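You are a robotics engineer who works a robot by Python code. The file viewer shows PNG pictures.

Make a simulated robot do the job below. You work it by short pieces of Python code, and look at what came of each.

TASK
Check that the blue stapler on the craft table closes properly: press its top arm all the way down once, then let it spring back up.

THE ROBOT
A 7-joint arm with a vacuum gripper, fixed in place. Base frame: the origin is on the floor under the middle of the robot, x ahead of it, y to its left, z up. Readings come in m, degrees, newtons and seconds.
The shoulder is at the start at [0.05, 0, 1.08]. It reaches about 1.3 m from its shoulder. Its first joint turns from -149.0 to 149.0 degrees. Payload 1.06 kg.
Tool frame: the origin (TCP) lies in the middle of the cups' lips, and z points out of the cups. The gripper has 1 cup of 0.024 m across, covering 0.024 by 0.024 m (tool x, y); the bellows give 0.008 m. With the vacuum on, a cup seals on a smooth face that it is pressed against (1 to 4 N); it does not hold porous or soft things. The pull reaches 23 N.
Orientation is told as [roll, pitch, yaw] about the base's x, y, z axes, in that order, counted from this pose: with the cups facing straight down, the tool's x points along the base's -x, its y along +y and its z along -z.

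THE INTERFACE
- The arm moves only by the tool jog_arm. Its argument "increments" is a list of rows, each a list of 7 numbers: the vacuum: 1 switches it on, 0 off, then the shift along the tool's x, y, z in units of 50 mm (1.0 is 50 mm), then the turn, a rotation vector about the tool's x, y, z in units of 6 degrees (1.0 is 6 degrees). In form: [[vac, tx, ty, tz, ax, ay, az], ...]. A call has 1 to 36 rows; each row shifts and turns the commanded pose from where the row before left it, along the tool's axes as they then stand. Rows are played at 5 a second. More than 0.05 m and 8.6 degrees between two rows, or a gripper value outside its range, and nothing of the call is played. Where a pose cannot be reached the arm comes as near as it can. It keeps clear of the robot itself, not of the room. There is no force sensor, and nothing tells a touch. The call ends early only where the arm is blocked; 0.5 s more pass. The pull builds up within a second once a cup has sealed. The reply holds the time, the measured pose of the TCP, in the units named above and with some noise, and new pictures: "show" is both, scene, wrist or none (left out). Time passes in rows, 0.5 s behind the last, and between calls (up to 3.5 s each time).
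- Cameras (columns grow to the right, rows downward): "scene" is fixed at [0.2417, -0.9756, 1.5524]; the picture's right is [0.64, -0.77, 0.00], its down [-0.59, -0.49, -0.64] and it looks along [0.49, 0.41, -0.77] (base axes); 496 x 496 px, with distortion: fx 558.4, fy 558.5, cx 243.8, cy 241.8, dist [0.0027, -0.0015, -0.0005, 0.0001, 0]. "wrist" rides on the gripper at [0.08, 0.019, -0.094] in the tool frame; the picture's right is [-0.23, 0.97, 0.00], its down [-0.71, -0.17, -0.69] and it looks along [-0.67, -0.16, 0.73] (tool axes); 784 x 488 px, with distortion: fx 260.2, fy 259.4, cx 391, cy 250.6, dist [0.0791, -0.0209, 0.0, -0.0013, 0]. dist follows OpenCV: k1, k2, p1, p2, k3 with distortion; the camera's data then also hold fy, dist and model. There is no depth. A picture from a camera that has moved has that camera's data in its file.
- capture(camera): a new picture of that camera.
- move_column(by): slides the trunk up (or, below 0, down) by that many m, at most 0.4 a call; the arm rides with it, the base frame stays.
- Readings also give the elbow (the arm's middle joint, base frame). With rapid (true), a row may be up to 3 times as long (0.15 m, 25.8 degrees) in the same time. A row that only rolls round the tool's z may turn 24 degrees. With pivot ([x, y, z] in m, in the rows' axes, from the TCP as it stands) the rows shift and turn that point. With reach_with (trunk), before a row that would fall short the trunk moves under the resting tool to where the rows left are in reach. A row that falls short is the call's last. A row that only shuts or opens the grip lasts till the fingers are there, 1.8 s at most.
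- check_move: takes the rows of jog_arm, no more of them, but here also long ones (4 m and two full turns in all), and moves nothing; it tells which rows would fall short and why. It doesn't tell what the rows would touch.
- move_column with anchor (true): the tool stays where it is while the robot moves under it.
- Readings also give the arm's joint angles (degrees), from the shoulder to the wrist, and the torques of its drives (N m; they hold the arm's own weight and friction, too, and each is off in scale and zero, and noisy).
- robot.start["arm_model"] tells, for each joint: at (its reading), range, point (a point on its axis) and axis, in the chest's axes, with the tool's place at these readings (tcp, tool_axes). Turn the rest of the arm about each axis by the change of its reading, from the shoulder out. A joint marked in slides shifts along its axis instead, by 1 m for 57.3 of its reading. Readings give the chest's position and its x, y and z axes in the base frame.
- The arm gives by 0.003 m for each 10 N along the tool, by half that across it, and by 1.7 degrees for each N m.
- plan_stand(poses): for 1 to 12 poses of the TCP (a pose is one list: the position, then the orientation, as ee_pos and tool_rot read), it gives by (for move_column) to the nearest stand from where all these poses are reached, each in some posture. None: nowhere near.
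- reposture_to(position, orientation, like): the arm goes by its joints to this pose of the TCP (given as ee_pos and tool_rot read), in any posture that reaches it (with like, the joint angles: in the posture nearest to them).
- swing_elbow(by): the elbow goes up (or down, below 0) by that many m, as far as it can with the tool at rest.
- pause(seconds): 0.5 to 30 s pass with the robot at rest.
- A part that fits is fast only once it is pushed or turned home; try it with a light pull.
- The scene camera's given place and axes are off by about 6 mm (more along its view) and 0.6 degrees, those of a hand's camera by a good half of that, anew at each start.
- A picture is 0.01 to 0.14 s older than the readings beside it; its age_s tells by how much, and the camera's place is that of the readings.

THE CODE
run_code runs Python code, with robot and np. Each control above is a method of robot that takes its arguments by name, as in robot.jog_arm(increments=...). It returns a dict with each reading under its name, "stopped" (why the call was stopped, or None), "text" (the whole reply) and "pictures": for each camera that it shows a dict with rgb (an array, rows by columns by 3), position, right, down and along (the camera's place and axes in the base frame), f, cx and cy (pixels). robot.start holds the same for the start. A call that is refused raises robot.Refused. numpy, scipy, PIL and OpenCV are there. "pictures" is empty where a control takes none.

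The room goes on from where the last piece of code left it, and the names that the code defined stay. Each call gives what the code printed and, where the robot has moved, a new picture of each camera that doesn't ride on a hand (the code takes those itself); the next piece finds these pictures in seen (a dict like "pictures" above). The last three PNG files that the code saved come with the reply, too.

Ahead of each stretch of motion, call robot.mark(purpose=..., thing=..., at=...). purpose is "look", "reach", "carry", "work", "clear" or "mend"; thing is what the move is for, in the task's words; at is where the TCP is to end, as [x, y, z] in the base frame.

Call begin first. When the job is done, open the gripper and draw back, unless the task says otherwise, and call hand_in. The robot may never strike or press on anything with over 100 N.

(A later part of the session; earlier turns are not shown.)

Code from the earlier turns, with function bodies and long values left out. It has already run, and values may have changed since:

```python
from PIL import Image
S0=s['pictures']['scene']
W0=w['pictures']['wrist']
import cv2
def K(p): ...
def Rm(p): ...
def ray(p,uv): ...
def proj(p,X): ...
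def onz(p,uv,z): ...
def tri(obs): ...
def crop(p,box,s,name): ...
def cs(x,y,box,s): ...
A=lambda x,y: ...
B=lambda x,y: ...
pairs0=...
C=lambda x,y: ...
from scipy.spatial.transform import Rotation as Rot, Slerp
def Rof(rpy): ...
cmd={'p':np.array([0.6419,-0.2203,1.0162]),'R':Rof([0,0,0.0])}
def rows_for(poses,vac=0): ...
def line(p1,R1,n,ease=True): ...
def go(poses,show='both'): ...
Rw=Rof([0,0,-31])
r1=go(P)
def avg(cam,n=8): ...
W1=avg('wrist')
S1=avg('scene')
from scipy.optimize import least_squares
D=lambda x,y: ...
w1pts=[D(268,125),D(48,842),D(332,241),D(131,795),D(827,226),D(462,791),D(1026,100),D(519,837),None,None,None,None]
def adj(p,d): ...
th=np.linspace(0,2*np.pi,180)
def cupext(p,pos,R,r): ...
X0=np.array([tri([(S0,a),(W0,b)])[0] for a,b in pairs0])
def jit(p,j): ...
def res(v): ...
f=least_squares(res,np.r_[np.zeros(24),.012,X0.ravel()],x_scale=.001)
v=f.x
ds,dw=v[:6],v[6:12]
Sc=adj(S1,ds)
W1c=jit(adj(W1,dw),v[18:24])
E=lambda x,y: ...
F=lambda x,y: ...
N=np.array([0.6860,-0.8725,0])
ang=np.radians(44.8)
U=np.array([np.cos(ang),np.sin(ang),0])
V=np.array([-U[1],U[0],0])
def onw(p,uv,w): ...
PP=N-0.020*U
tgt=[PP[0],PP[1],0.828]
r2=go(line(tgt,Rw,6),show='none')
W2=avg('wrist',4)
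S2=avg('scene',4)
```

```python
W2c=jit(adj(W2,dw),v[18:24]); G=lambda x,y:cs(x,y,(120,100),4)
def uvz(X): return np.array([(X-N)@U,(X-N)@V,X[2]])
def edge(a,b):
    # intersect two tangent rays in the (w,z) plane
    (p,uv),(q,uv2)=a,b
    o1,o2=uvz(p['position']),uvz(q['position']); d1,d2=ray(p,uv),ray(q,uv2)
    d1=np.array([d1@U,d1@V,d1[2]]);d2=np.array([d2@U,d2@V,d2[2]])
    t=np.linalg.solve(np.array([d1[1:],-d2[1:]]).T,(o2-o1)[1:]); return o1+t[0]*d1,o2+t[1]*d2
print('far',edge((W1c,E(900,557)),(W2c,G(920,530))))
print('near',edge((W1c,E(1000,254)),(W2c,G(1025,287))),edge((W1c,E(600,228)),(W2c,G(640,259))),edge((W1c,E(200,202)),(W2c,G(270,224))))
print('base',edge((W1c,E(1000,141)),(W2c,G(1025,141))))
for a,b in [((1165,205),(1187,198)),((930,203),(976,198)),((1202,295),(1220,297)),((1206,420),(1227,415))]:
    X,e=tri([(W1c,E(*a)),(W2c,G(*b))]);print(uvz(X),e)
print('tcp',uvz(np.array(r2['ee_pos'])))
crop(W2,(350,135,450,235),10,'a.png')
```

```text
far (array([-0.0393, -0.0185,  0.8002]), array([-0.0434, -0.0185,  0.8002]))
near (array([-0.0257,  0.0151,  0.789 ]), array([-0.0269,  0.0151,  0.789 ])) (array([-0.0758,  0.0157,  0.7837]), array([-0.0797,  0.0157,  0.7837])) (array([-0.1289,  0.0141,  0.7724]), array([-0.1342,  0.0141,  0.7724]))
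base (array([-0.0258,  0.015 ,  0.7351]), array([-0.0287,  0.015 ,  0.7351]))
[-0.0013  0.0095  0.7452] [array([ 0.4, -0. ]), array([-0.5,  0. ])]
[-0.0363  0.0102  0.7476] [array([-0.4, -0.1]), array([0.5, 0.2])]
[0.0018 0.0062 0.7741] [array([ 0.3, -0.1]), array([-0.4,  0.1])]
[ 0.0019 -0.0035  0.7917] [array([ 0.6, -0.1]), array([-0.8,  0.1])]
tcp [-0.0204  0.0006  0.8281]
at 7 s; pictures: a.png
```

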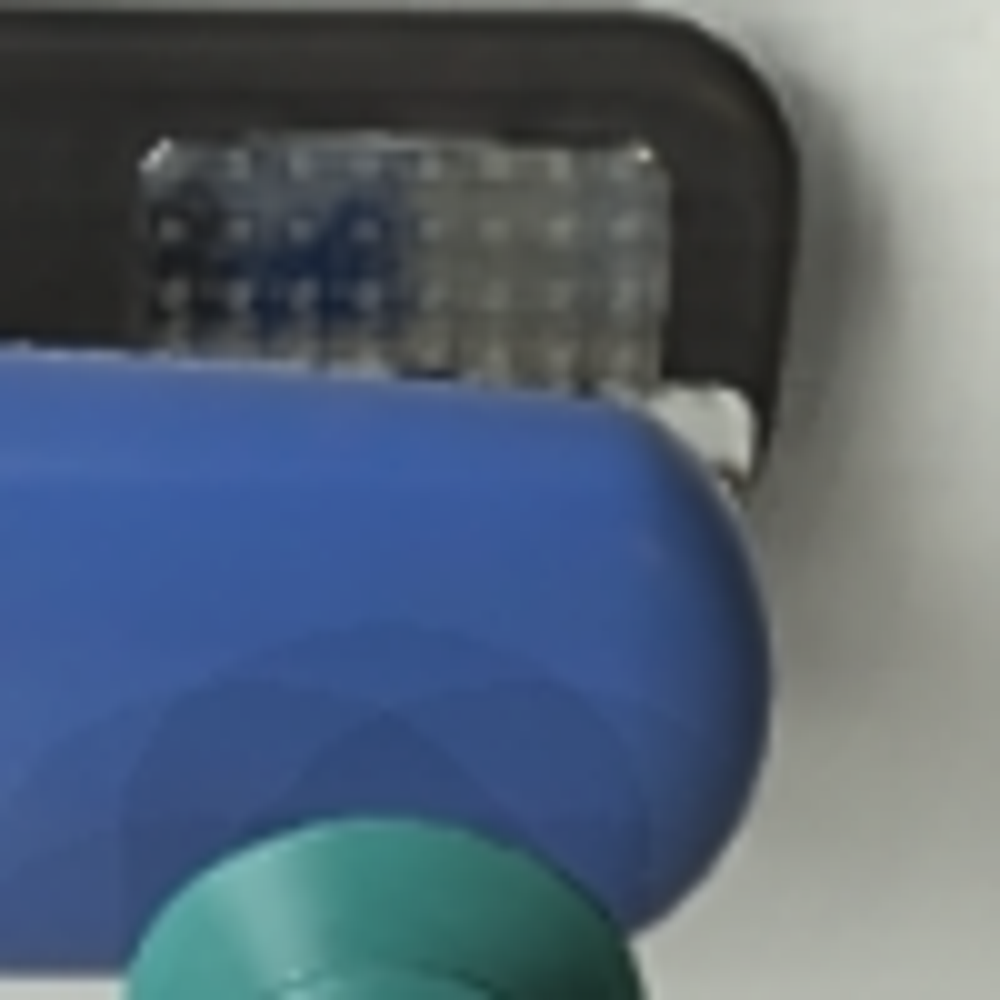

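```python
Image.fromarray(W2['rgb']).save('w2.png')
sift=cv2.SIFT_create(contrastThreshold=0.015)
def feats(p):
    g=cv2.resize(cv2.cvtColor(p['rgb'],cv2.COLOR_RGB2GRAY),None,fx=2,fy=2,interpolation=cv2.INTER_CUBIC)
    return g
# rectify both views onto the table plane and match there
def ortho(p,z=0.752,res=0.0006):
    us=np.arange(-0.40,0.30,res); ws=np.arange(0.10,-0.35,-res)
    UU,WW=np.meshgrid(us,ws); X=N+UU[...,None]*U+WW[...,None]*V+[0,0,z]
    uv=proj(p,X.reshape(-1,3)).reshape(*UU.shape,2).astype(np.float32)
    return cv2.remap(p['rgb'],uv[...,0],uv[...,1],cv2.INTER_CUBIC),uv
o1,m1=ortho(W1c);o2,m2=ortho(W2c)
Image.fromarray(((o1.astype(int)+o2)//2).astype(np.uint8)).save('a.png')
```

```text
at 7 s; pictures: w2.png, a.png
```

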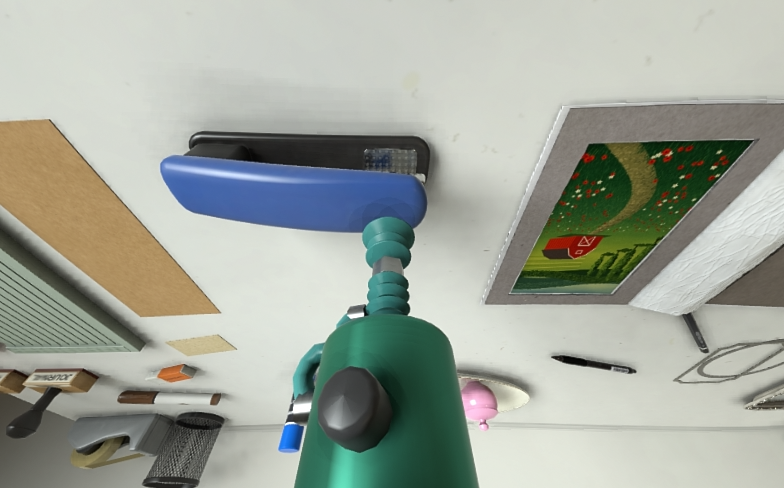

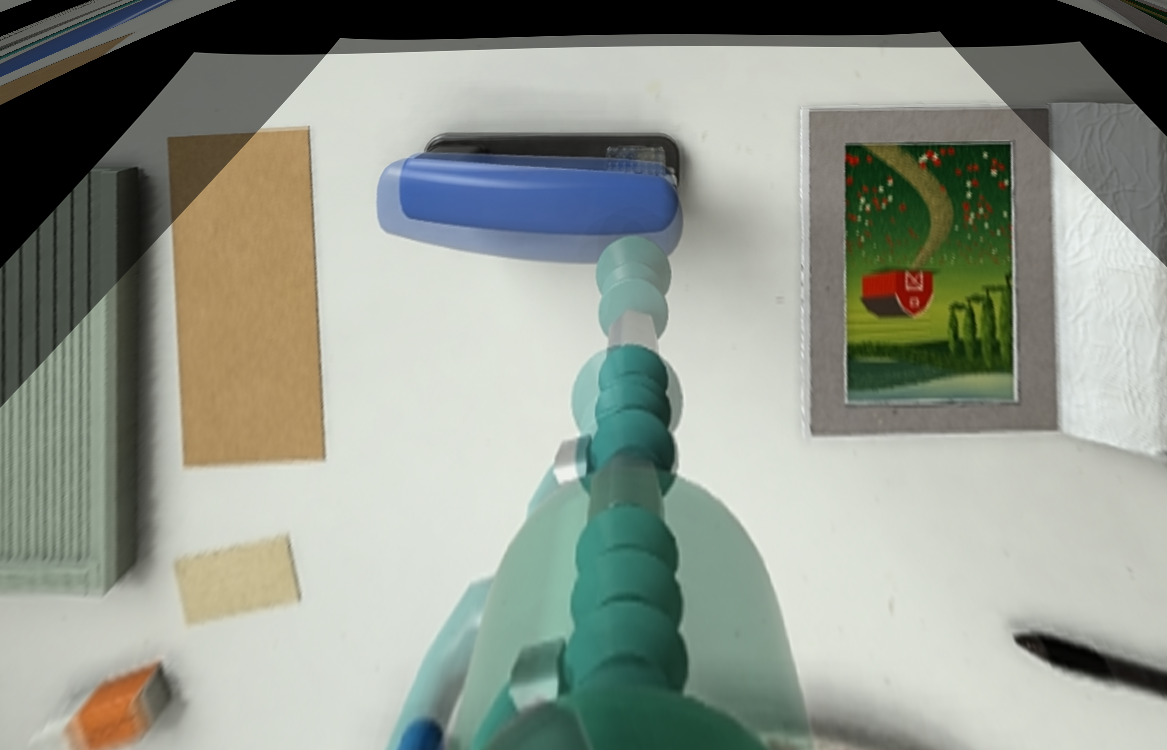

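```python
g1=cv2.cvtColor(o1,cv2.COLOR_RGB2GRAY).astype(np.float32);g2=cv2.cvtColor(o2,cv2.COLOR_RGB2GRAY).astype(np.float32)
def match(x,y,h=14,s=7):
    T=g1[y-h:y+h+1,x-h:x+h+1];I=g2[y-h-s:y+h+s+1,x-h-s:x+h+s+1]
    c=cv2.matchTemplate(I,T,cv2.TM_CCOEFF_NORMED);j,i=np.unravel_index(c.argmax(),c.shape)
    if not(0<i<2*s and 0<j<2*s): return None
    dx=i-s+.5*(c[j,i-1]-c[j,i+1])/(c[j,i-1]-2*c[j,i]+c[j,i+1]);dy=j-s+.5*(c[j-1,i]-c[j+1,i])/(c[j-1,i]-2*c[j,i]+c[j+1,i])
    return dx,dy,c.max()
from scipy.ndimage import map_coordinates as mc
M12=[]
for x,y in [(308,130),(324,459),(185,465),(289,536),(298,600),(178,562),(847,144),(1011,144),(848,401),(1016,400),(930,160),(913,282),(870,300),(870,195),(975,200),(811,433),(810,110),(655,90),(700,137),(858,73),(779,300),(752,240)]:
    m=match(x,y);print(x,y,m and np.round(m,2))
    if m and m[2]>.8: M12.append((m1[y,x].astype(float),np.array([mc(m2[...,k],[[y+m[1]],[x+m[0]]],order=1)[0] for k in (0,1)],float),x<400 or 640<x<790 or y<80))
n0=len(v)
def res2(z):
    o=list(res(z[:n0])); dw=z[6:12]; j2=z[n0:n0+6]; zt=z[n0+6]; X=z[25:n0].reshape(-1,3); zb=X[:8,2].mean()
    w1=jit(adj(W1,dw),z[18:24]); w2=jit(adj(W2,dw),j2)
    o+=list(j2/([.0005]*3+[.002]*3))+[(zb-zt-.002)/.0015]
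    for a,b,t in M12: o+=list((proj(w2,onz(w1,a,zt if t else zb))[0]-b)/.4)
    return np.array(o)
f2=least_squares(res2,np.r_[v,np.zeros(6),.751],x_scale=.001,loss='soft_l1'); z=f2.x
print(z[:25],z[n0:],z[25:n0].reshape(-1,3)[:8,2].mean()); print(f2.fun[-2*len(M12):].round(1))
ds,dw=z[:6],z[6:12]; Sc=adj(S1,ds); W1c=jit(adj(W1,dw),z[18:24]); W2c=jit(adj(W2,dw),z[n0:n0+6])
print('far',edge((W1c,E(900,557)),(W2c,G(920,530))))
print('near',edge((W1c,E(1000,254)),(W2c,G(1025,287))),edge((W1c,E(600,228)),(W2c,G(640,259))),edge((W1c,E(200,202)),(W2c,G(270,224))))
print('base',edge((W1c,E(1000,141)),(W2c,G(1025,141))))
for a,b in [((1165,205),(1187,198)),((930,203),(976,198)),((1202,295),(1220,297)),((1206,420),(1227,415))]:
    X,e=tri([(W1c,E(*a)),(W2c,G(*b))]);print(uvz(X),e)
print('tcp',uvz(np.array(r2['ee_pos'])+z[n0:n0+3]))
```

```text
308 130 [ 1.07 -3.95  0.98]
324 459 [ 0.41 -3.82  0.98]
185 465 [-0.45 -3.73  0.99]
289 536 [ 0.25 -5.49  0.97]
298 600 [ 0.03 -4.23  0.97]
178 562 [-0.66 -4.38  0.95]
847 144 [ 0.84 -2.8   0.99]
1011 144 [-0.03 -3.04  0.98]
848 401 [ 0.17 -2.49  0.95]
1016 400 [-0.35 -2.34  0.86]
930 160 [ 0.11 -2.97  0.99]
913 282 [ 0.   -2.66  0.92]
870 300 [-0.04 -2.97  1.  ]
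870 195 [ 0.12 -3.04  0.98]
975 200 [ 0.02 -3.01  0.98]
811 433 [-0.35 -1.47  0.98]
810 110 [ 0.19 -3.    0.98]
655 90 [ 0.43 -3.53  0.92]
700 137 [-0.27 -3.45  0.98]
858 73 [-0.38 -3.    0.93]
779 300 [-0.35 -4.05  0.89]
752 240 [6.03 3.3  0.97]
[ 0.0017 -0.0038  0.0114  0.0037  0.0083 -0.0047  0.0008  0.0024  0.0006 -0.003   0.0014 -0.0066 -0.0001  0.      0.0001 -0.0003 -0.0006  0.0003
 -0.0004  0.0006 -0.0002  0.0006  0.0006 -0.0013  0.0124] [ 0.0004 -0.0008  0.0001  0.0007 -0.0004  0.0002  0.7509] 0.7527224757524719
[ -0.5   0.1  -0.6  -0.3   0.4  -0.4   0.4   0.8  -0.2   0.    0.9   0.1  -1.2  -0.2  -0.3   0.8  -0.2  -0.1   0.7  -0.2  -0.    0.4   0.3  -0.1
   0.1   0.3   0.    0.4  -0.1   0.5   0.8  -0.9   0.4   0.1  -0.3   0.4   0.9  -0.1   0.3  -0.4  -0.1   0.3  -8.5 -10.5]
far (array([-0.0387, -0.0148,  0.8056]), array([-0.0424, -0.0148,  0.8056]))
near (array([-0.0255,  0.0187,  0.7979]), array([-0.0265,  0.0187,  0.7979])) (array([-0.0732,  0.0194,  0.7935]), array([-0.0754,  0.0194,  0.7935])) (array([-0.1234,  0.0182,  0.7836]), array([-0.1254,  0.0182,  0.7836]))
base (array([-0.0257,  0.0196,  0.7504]), array([-0.028 ,  0.0196,  0.7504]))
[-0.0026  0.0139  0.7579] [array([ 0.1, -0. ]), array([-0.2,  0. ])]
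[-0.0354  0.0143  0.7597] [array([-0.1, -0. ]), array([0.2, 0.1])]
[0.0006 0.01   0.7831] [array([ 0., -0.]), array([-0.,  0.])]
[0.0009 0.0001 0.7983] [array([ 0.3, -0. ]), array([-0.4,  0. ])]
tcp [-0.0206 -0.0002  0.8282]
at 7 s; pictures: none, as the robot has not moved
```

```python
def pt(u,w,z): return N+u*U+w*V+np.array([0,0,z])
def arc(z): return pt(-0.023+0.17*max(0,0.801-z),0.001,z)
robot.mark(purpose='work',thing='top arm of the blue stapler',at=[float(x) for x in arc(0.775)])
r3=go([(arc(zz),Rw) for zz in (0.823,0.815,0.808,0.802,0.796,0.790,0.785)],show='none')
W3=avg('wrist',2);S3=avg('scene',2)
print('cmd',cmd['p'],'diff',np.array(r3['ee_pos'])-cmd['p'])
crop(W3,(100,110,460,330),4,'a.png'); crop(S3,(350,310,470,480),6,'c.png')
```

```text
time: 8.6
ee_pos: [0.6716, -0.8848, 0.7878]
tool_rot: [0.0, -0.2, -31.2]
joint angles: [54.9, 84.7, 17.4, 17.3, 0.1, -84.6, -23.9]
joint torques: [3.1, 32.12, -1.57, -0.81, -0.25, 0.36, 0.12]
elbow: [0.6162, -0.804, 0.9899]
joints allow a turn about the tool's z of: [190.0, -140.0]
trunk travel left (down, up): [-0.575, 0.135]
chest position: [0.0, 0.0007, 1.0802]
chest axes: [[1.0, 0.0004, 0.0002], [-0.0004, 1.0, -0.0005], [-0.0002, 0.0005, 1.0]]
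[0. 0. 0.] [0. 0. 0.]
[0. 0. 0.] [0. 0. 0.]
cmd [ 0.6709 -0.8861  0.785 ] diff [0.0007 0.0013 0.0028]
at 9 s; pictures: scene, a.png, c.png
```

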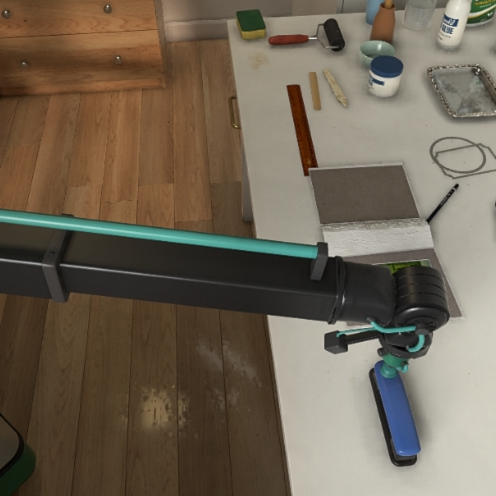

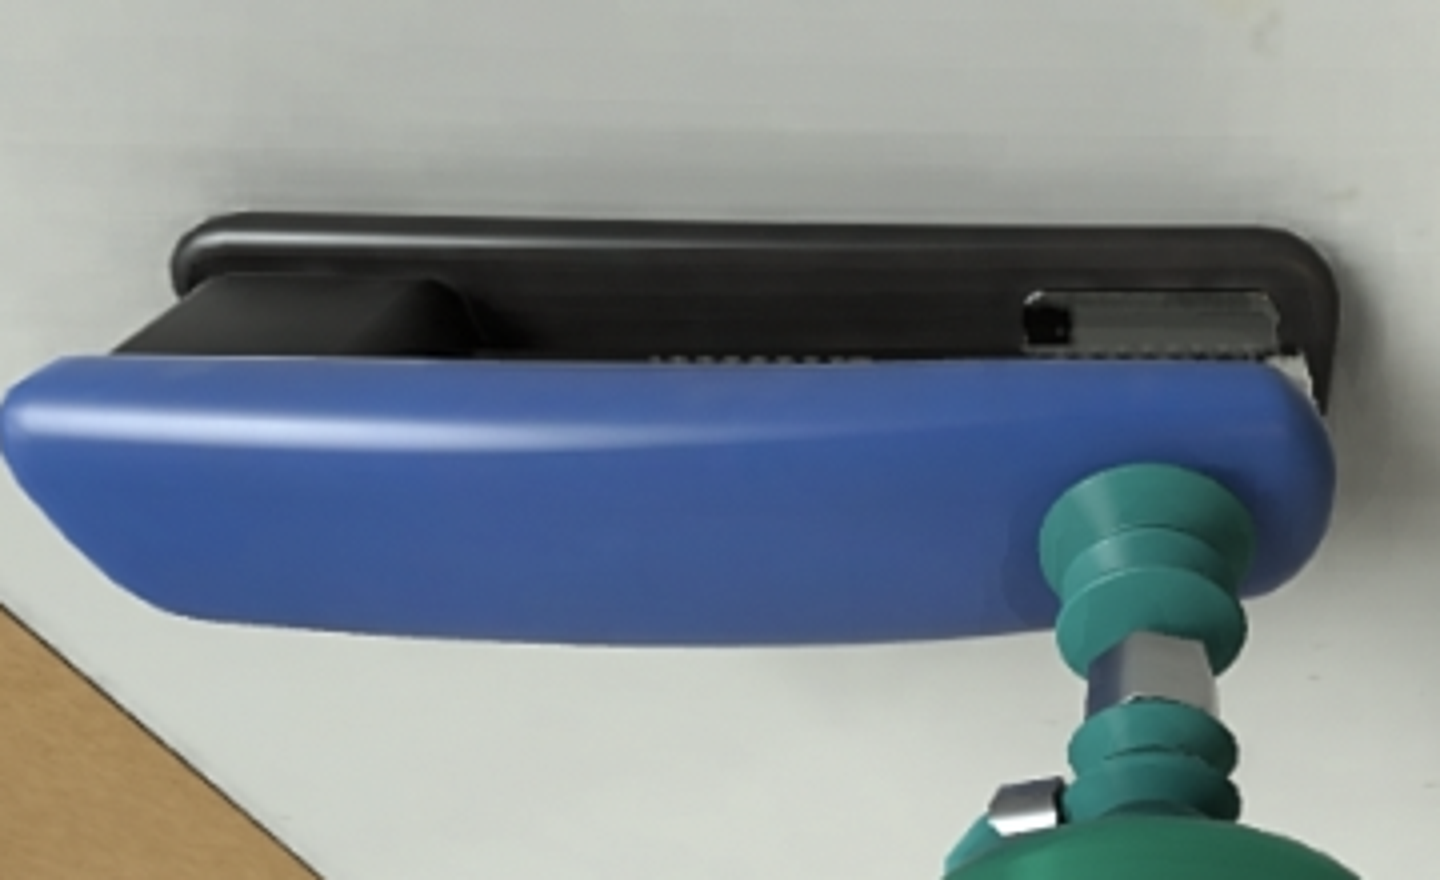

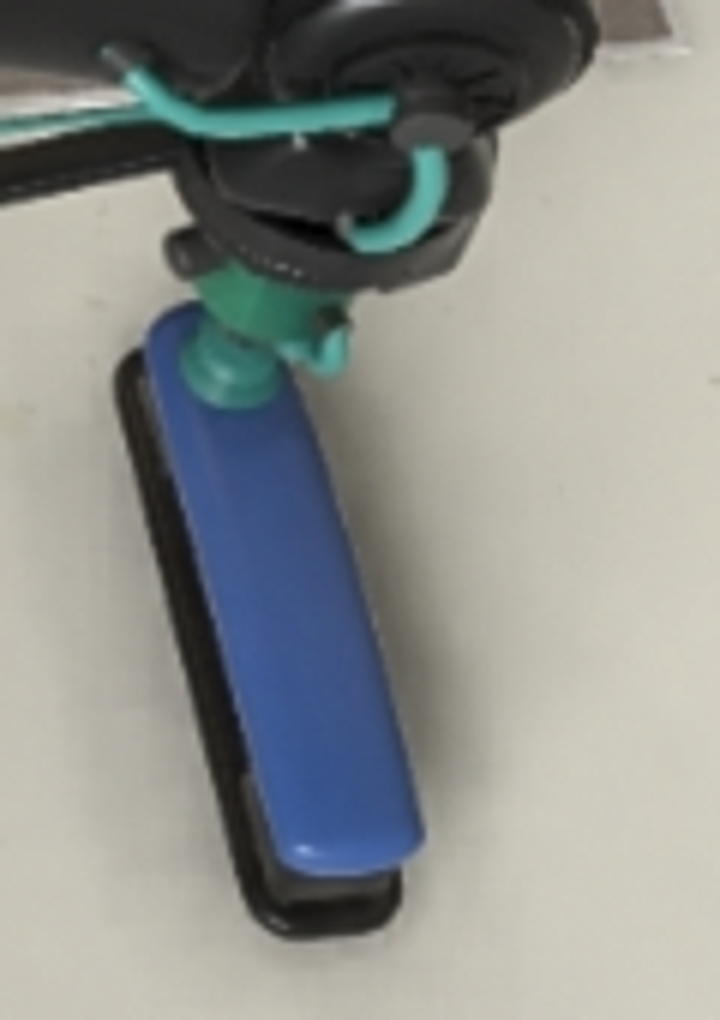

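```python
def mag(p,uv,w=0.010): return onw(p,uv,w)
W3c=adj(W3,dw); H=lambda x,y:cs(x,y,(100,110),4)
print('driver corner',mag(W2c,G(1220,297)),mag(W3c,H(1305,355)))
r4=go([(pt(u,0.001,zz),Rw) for u,zz in ((-0.0190,0.780),(-0.0182,0.775))],show='none')
W4=avg('wrist',2);S4=avg('scene',2)
print('cmd',cmd['p'],'diff',np.array(r4['ee_pos'])-cmd['p'])
crop(W4,(80,110,460,330),4,'a.png'); crop(S4,(350,310,470,480),6,'c.png')
```

```text
driver corner [0.0006 0.7831] [0.0002 0.7665]
time: 9.4
ee_pos: [0.6734, -0.8822, 0.7829]
tool_rot: [0.0, -0.4, -31.0]
joint angles: [54.8, 84.4, 17.4, 17.3, 0.1, -84.2, -23.7]
joint torques: [3.69, 22.22, -0.2, 0.7, -0.34, 0.29, 0.14]
elbow: [0.6172, -0.802, 0.9845]
joints allow a turn about the tool's z of: [190.0, -140.0]
trunk travel left (down, up): [-0.575, 0.135]
chest position: [-0.0001, 0.0006, 1.0799]
chest axes: [[1.0, 0.0001, 0.0007], [-0.0001, 1.0, -0.0012], [-0.0007, 0.0012, 1.0]]
[0. 0. 0.] [0. 0. 0.]
[0. 0. 0.] [0. 0. 0.]
cmd [ 0.6724 -0.8846  0.775 ] diff [0.001  0.0024 0.0079]
at 9 s; pictures: scene, a.png, c.png
```

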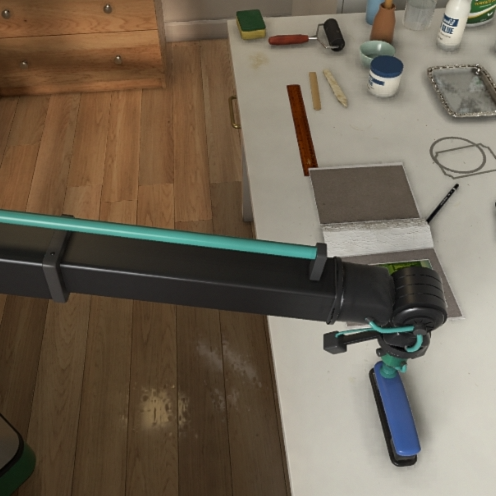

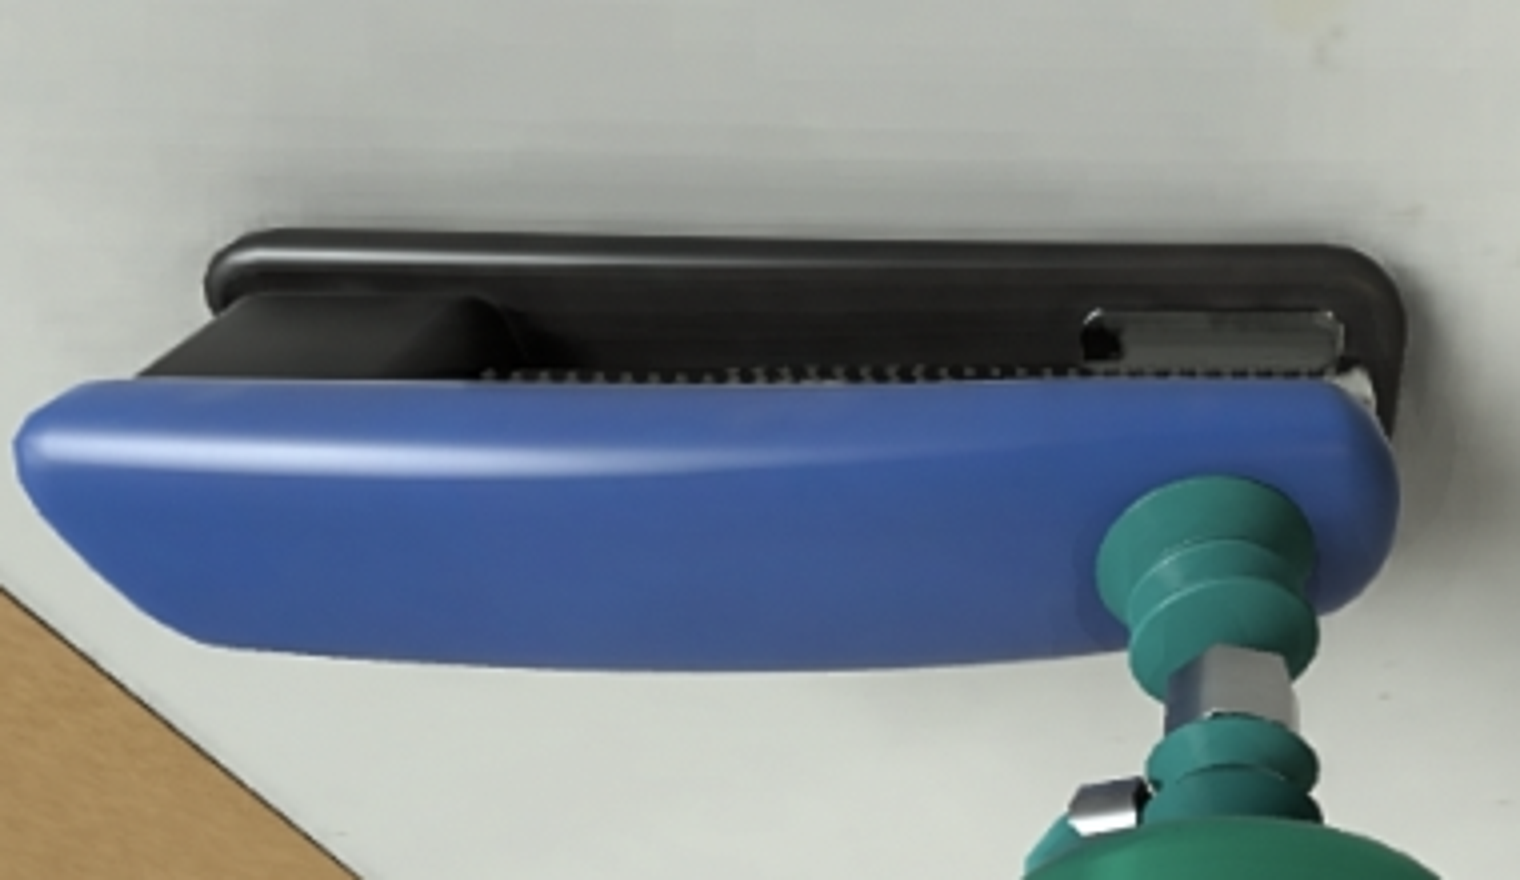

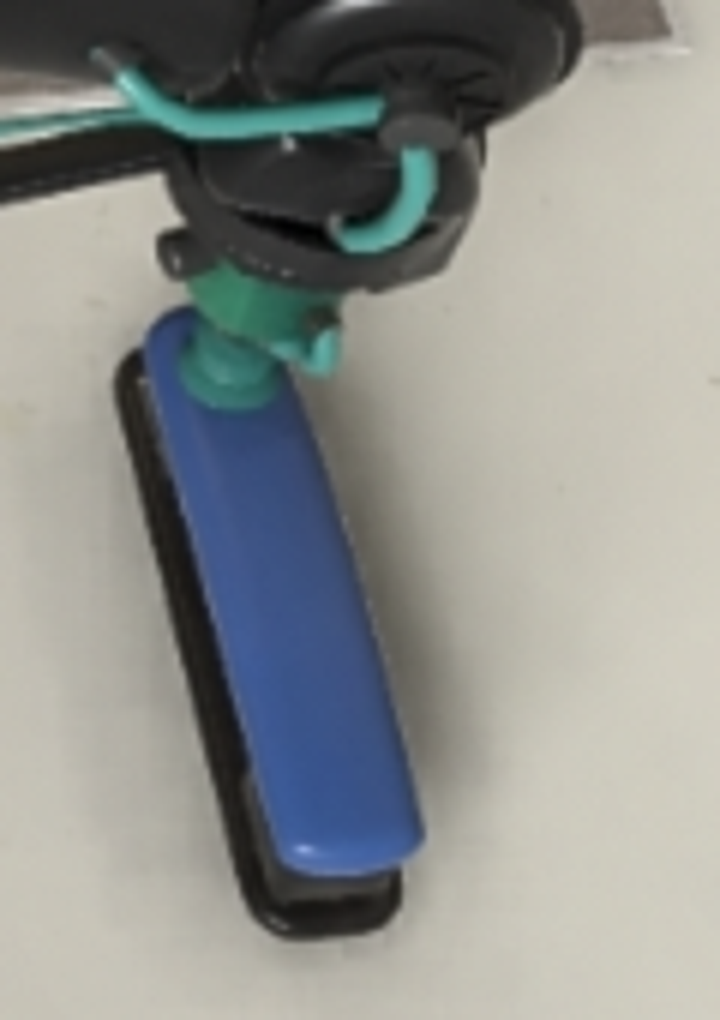

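```python
def refine(Wp,pts=[(308,130),(324,459),(847,144),(848,401),(930,160),(913,282),(870,300),(870,195),(811,433),(810,110),(655,90),(700,137),(858,73),(298,600)]):
    global g2
    p=adj(Wp,dw); o,m=ortho(p); g2=cv2.cvtColor(o,cv2.COLOR_RGB2GRAY).astype(np.float32); obs=[]
    for x,y in pts:
        q=match(x,y)
        if q and q[2]>.85:
            uv=np.array([mc(m[...,k],[[y+q[1]],[x+q[0]]],order=1)[0] for k in (0,1)],float)
            if 3<uv[0]<780: obs.append((onz(W1c,m1[y,x].astype(float),0.7509 if (x<400 or 640<x<790 or y<80) else 0.7527),uv))
    f=least_squares(lambda j:np.r_[j/([.001]*3+[.003]*3),np.concatenate([(proj(jit(p,j),X)[0]-uv)/.4 for X,uv in obs])],np.zeros(6),x_scale=.001,loss='soft_l1')
    print(len(obs),f.x,np.abs(f.fun[6:]).mean()); return jit(p,f.x)
W3c=refine(W3);W4c=refine(W4); I=lambda x,y:cs(x,y,(80,110),4)
print('cam',uvz(W2c['position']),uvz(W3c['position']),uvz(W4c['position']))
print('anvil',[ (uvz(X),e) for X,e in [tri([(W1c,E(1165,205)),(W2c,G(1187,196)),(W3c,H(1273,293)),(W4c,I(1340,312))])]])
print('driver',mag(W2c,G(1220,297)),mag(W3c,H(1305,355)),mag(W4c,I(1368,371)))
for p,T,qs in ((W2c,G,[(270,224),(640,259),(1025,287),(1150,299)]),(W3c,H,[(120,356),(600,365),(1050,364),(1250,364)]),(W4c,I,[(140,380),(600,385),(1100,383),(1310,382)])):
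    print([onw(p,T(*q),0.0187) for q in qs])
crop(W3,(340,165,450,245),10,'a.png');crop(W4,(340,165,450,245),10,'b.png')
im=np.hstack([cv2.resize(s['rgb'][350:410,362:412],None,fx=10,fy=10,interpolation=cv2.INTER_CUBIC) for s in (S2,S3,S4)]);Image.fromarray(im).save('c.png')
```

```text
12 [ 0.001   0.0001 -0.0005  0.0009 -0.0011 -0.0016] 0.547737362053858
12 [ 0.0001 -0.0012  0.      0.0016 -0.0004 -0.0026] 0.6139420377358048
cam [-0.0204  0.0801  0.9227] [-0.0175  0.0815  0.8823] [-0.0151  0.0819  0.8776]
anvil [(array([-0.0028,  0.0144,  0.7592]), [array([ 0.1, -0.2]), array([-0.2,  0.6]), array([ 0.3, -0.2]), array([-0.3, -0.2])])]
driver [0.0006 0.7831] [0.0009 0.7673] [0.0007 0.7662]
[array([-0.1245,  0.7848]), array([-0.076,  0.792]), array([-0.0265,  0.798 ]), array([-0.0108,  0.801 ])]
[array([-0.1256,  0.7833]), array([-0.0776,  0.7839]), array([-0.0297,  0.7831]), array([-0.0076,  0.7831])]
[array([-0.1261,  0.7833]), array([-0.0819,  0.7832]), array([-0.0304,  0.782 ]), array([-0.0077,  0.7818])]
at 9 s; pictures: a.png, b.png, c.png
```

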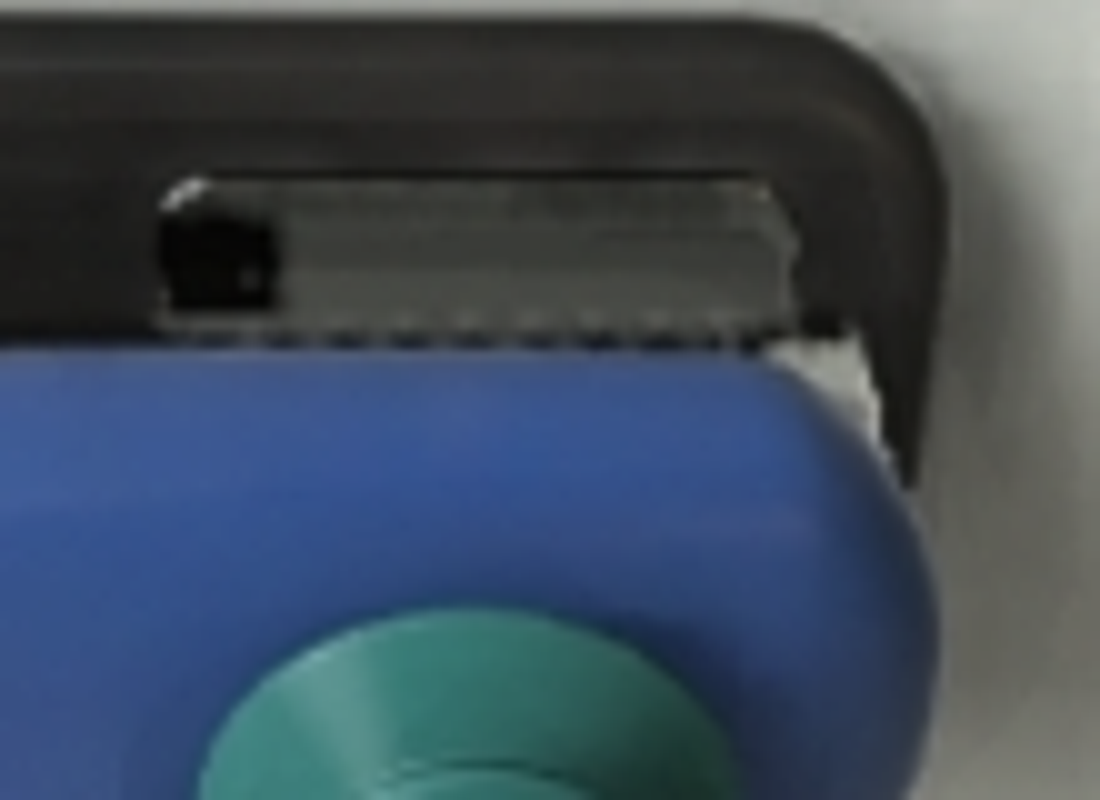

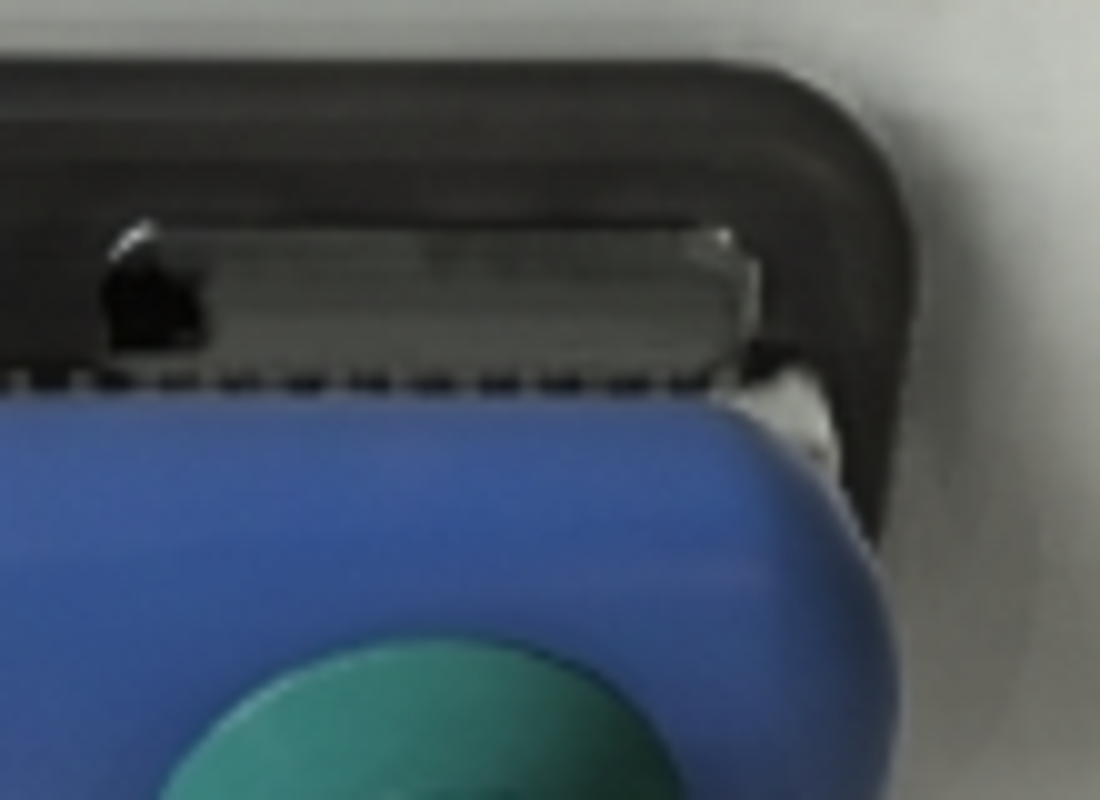

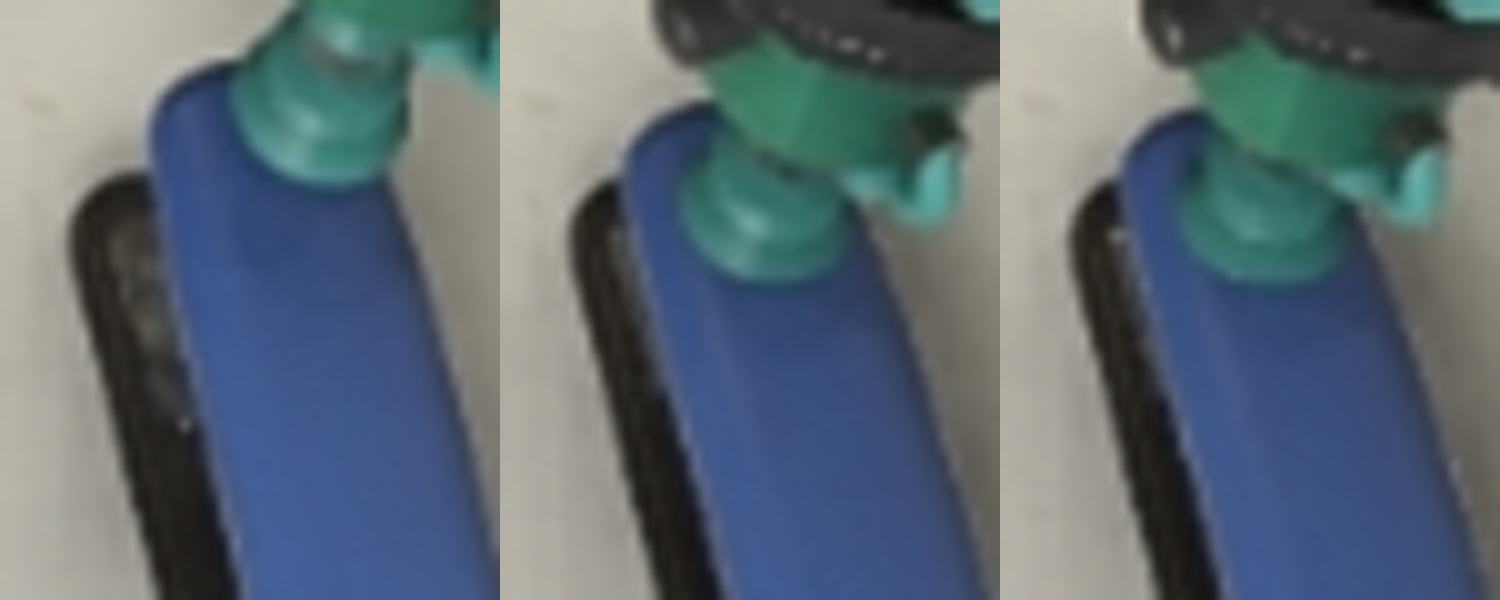

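```python
robot.mark(purpose='work',thing='top arm of the blue stapler',at=[float(x) for x in pt(-0.0192,0.0005,0.767)])
r5=go([(pt(u,w_,zz),Rw) for u,w_,zz in ((-0.0187,0.0008,0.771),(-0.0192,0.0005,0.767))],show='none')
W5=avg('wrist',2);S5=avg('scene',2)
print('cmd',cmd['p'],'diff',np.array(r5['ee_pos'])-cmd['p'])
W5c=refine(W5)
crop(W5,(80,110,460,330),4,'a.png'); crop(W5,(340,165,450,245),10,'b.png')
im=np.hstack([cv2.resize(s['rgb'][350:410,362:412],None,fx=10,fy=10,interpolation=cv2.INTER_CUBIC) for s in (S3,S4,S5)]);Image.fromarray(im).save('c.png')
```

```text
time: 10.1
ee_pos: [0.6734, -0.8824, 0.7824]
tool_rot: [-0.4, -0.4, -31.2]
joint angles: [54.8, 84.3, 17.5, 17.3, -0.1, -84.0, -23.7]
joint torques: [4.81, 5.99, 1.11, 2.89, -0.46, 0.39, 0.34]
elbow: [0.618, -0.7997, 0.9832]
joints allow a turn about the tool's z of: [190.0, -140.0]
trunk travel left (down, up): [-0.575, 0.135]
chest position: [-0.001, 0.0018, 1.0804]
chest axes: [[1.0, 0.0003, 0.0015], [-0.0003, 1.0, -0.0024], [-0.0015, 0.0024, 1.0]]
[0. 0. 0.] [0. 0. 0.]
[0. 0. 0.] [0. 0. 0.]
cmd [ 0.672  -0.8857  0.767 ] diff [0.0014 0.0033 0.0154]
12 [-0.0004 -0.0008 -0.0001  0.0002  0.0002 -0.0024] 0.6150489574628271
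at 10 s; pictures: scene, a.png, b.png, c.png
```

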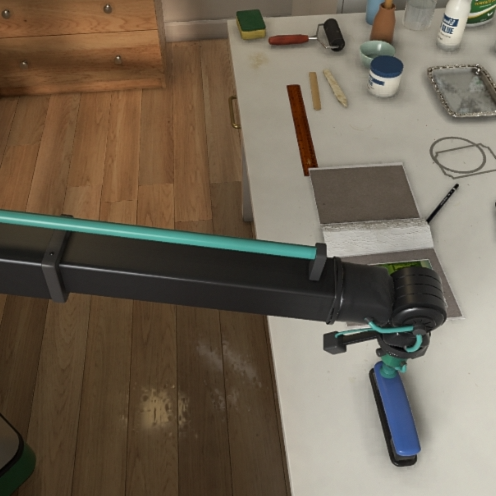

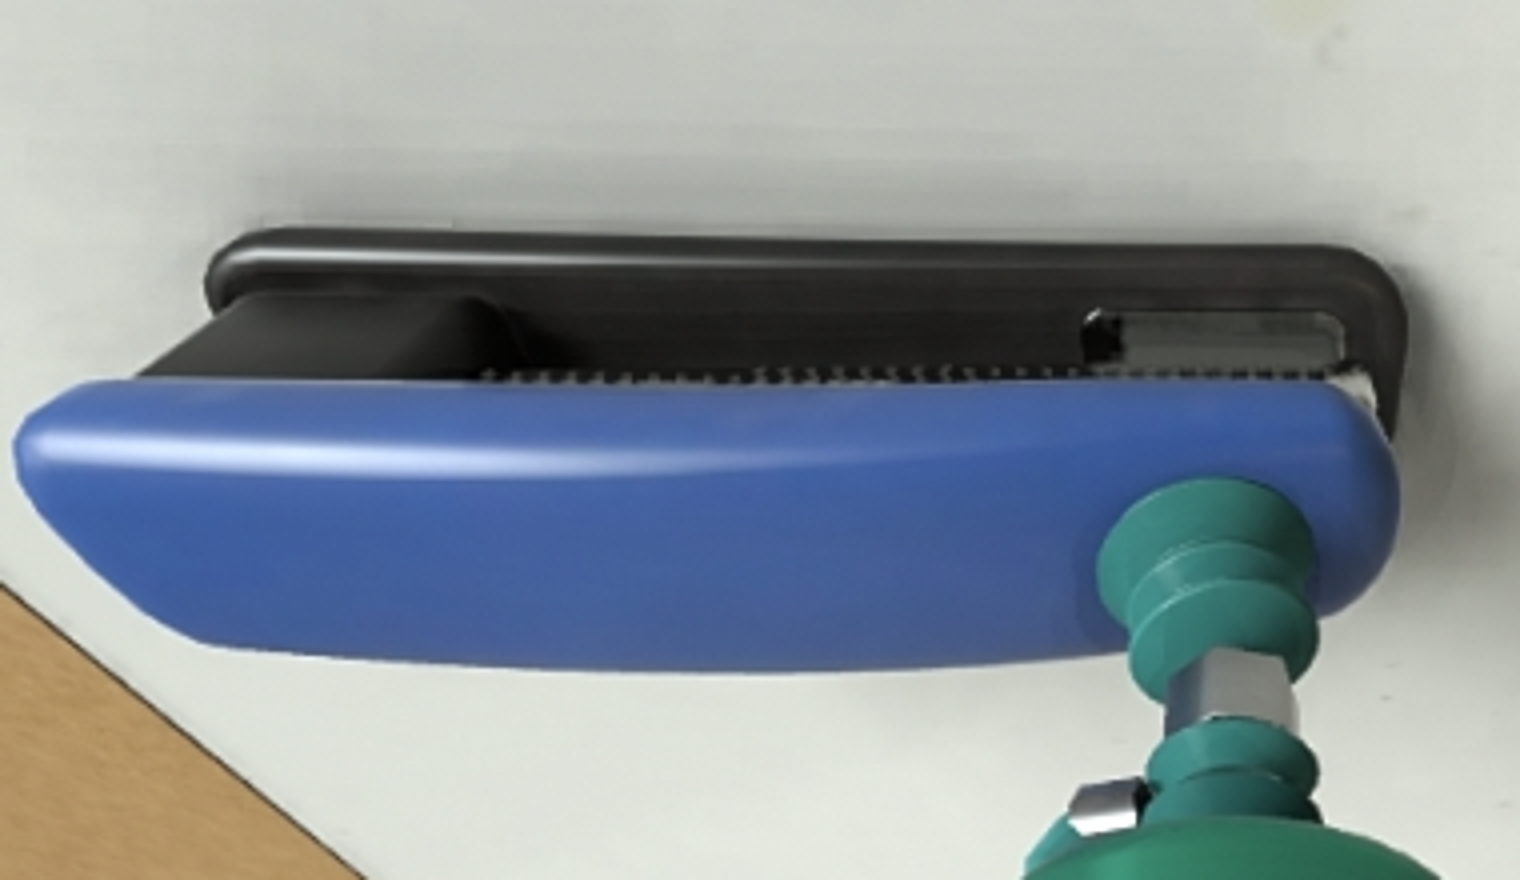

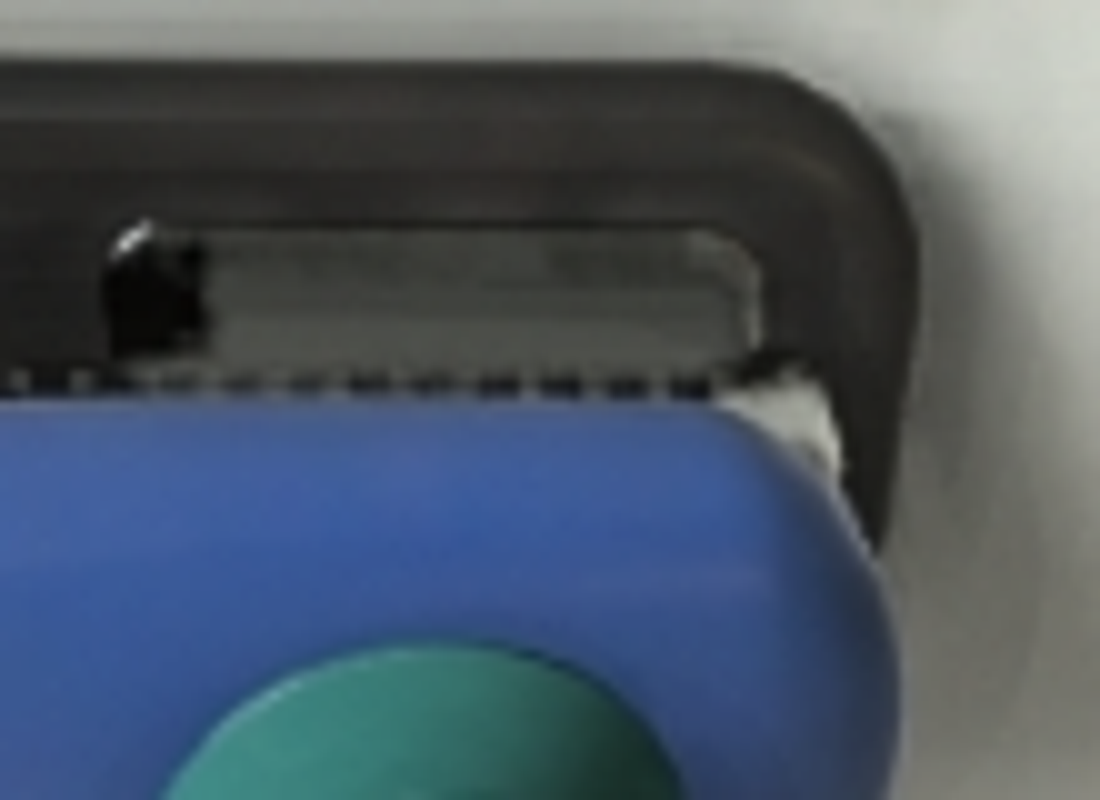

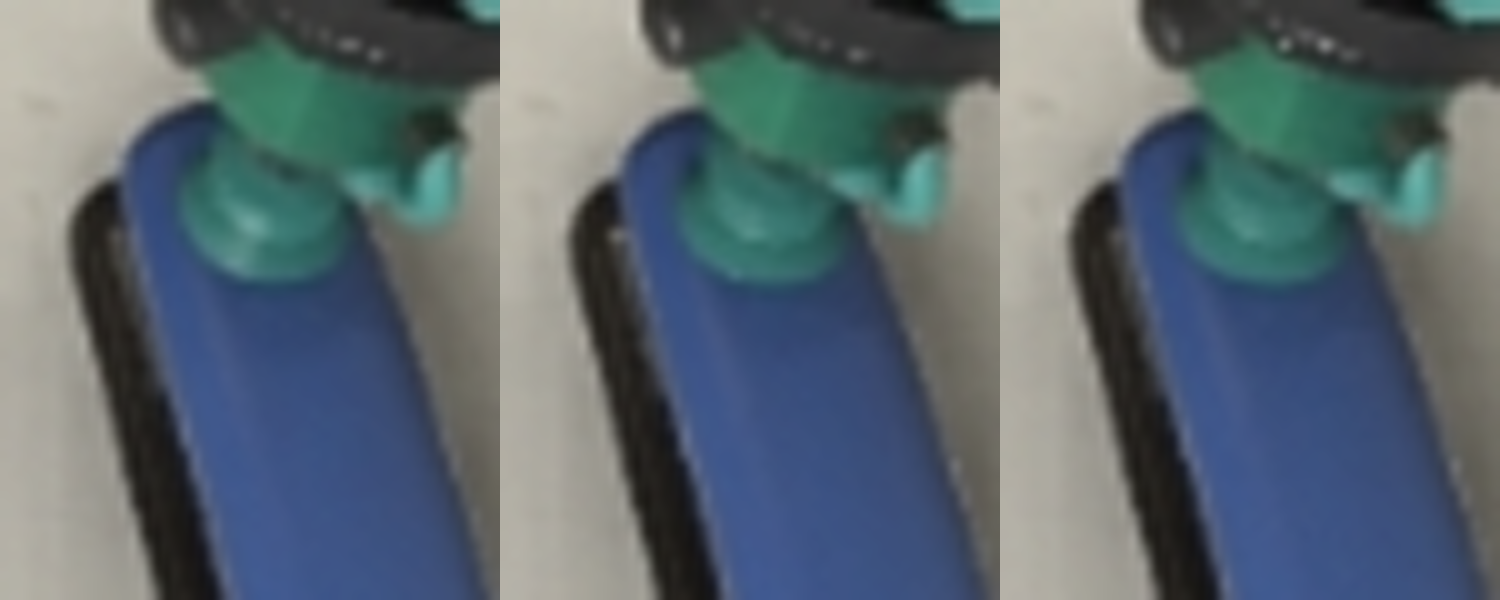

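```python
end=pt(-0.023,0.001,0.91)
robot.mark(purpose='clear',thing='blue stapler',at=[float(x) for x in end])
r6=go([(pt(u,0.001,zz),Rw) for u,zz in ((-0.0188,0.774),(-0.0198,0.784),(-0.022,0.795),(-0.023,0.808),(-0.023,0.828),(-0.023,0.856),(-0.023,0.884),(-0.023,0.903),(-0.023,0.91))],show='none')
W6=avg('wrist',4);S6=avg('scene',4)
W6c=refine(W6); o6,_=ortho(W6c)
Image.fromarray(np.vstack([o1[90:270,350:730],o6[90:270,350:730]])).resize((1140,1080),Image.BICUBIC).save('a.png')
im=np.hstack([cv2.resize(s['rgb'][345:475,355:435],None,fx=7,fy=7,interpolation=cv2.INTER_CUBIC) for s in (S0,S6)]);Image.fromarray(im).save('c.png')
def blue(s):
    a=s['rgb'][345:475,355:435].astype(int); m=(a[...,2]-a[...,0])>35; m&=(a[...,2]-a[...,1])>20; y,x=np.nonzero(m); return m.sum(),x.mean().round(2),y.mean().round(2),y.min(),y.max()
print(blue(S0),blue(S6))
```

```text
time: 12.2
ee_pos: [0.6682, -0.8866, 0.9116]
tool_rot: [0.0, 0.0, -31.0]
joint angles: [55.1, 91.3, 17.3, 17.2, 0.0, -91.3, -24.0]
joint torques: [0.7, 40.03, 1.12, 3.3, 0.19, 0.03, 0.21]
elbow: [0.6124, -0.8036, 1.1061]
joints allow a turn about the tool's z of: [190.0, -140.0]
trunk travel left (down, up): [-0.575, 0.135]
chest position: [0.0, -0.0002, 1.0807]
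chest axes: [[1.0, 0.0001, 0.0], [-0.0001, 1.0, 0.0001], [0.0, -0.0001, 1.0]]
[0. 0. 0.] [0. 0. 0.]
[0. 0. 0.] [0. 0. 0.]
11 [ 0.0001 -0.0007  0.0004 -0.0011 -0.001  -0.0029] 0.211506889541375
(np.int64(2396), np.float64(42.92), np.float64(62.86), np.int64(12), np.int64(111)) (np.int64(2402), np.float64(42.98), np.float64(62.95), np.int64(12), np.int64(111))
at 12 s; pictures: scene, a.png, c.png
```

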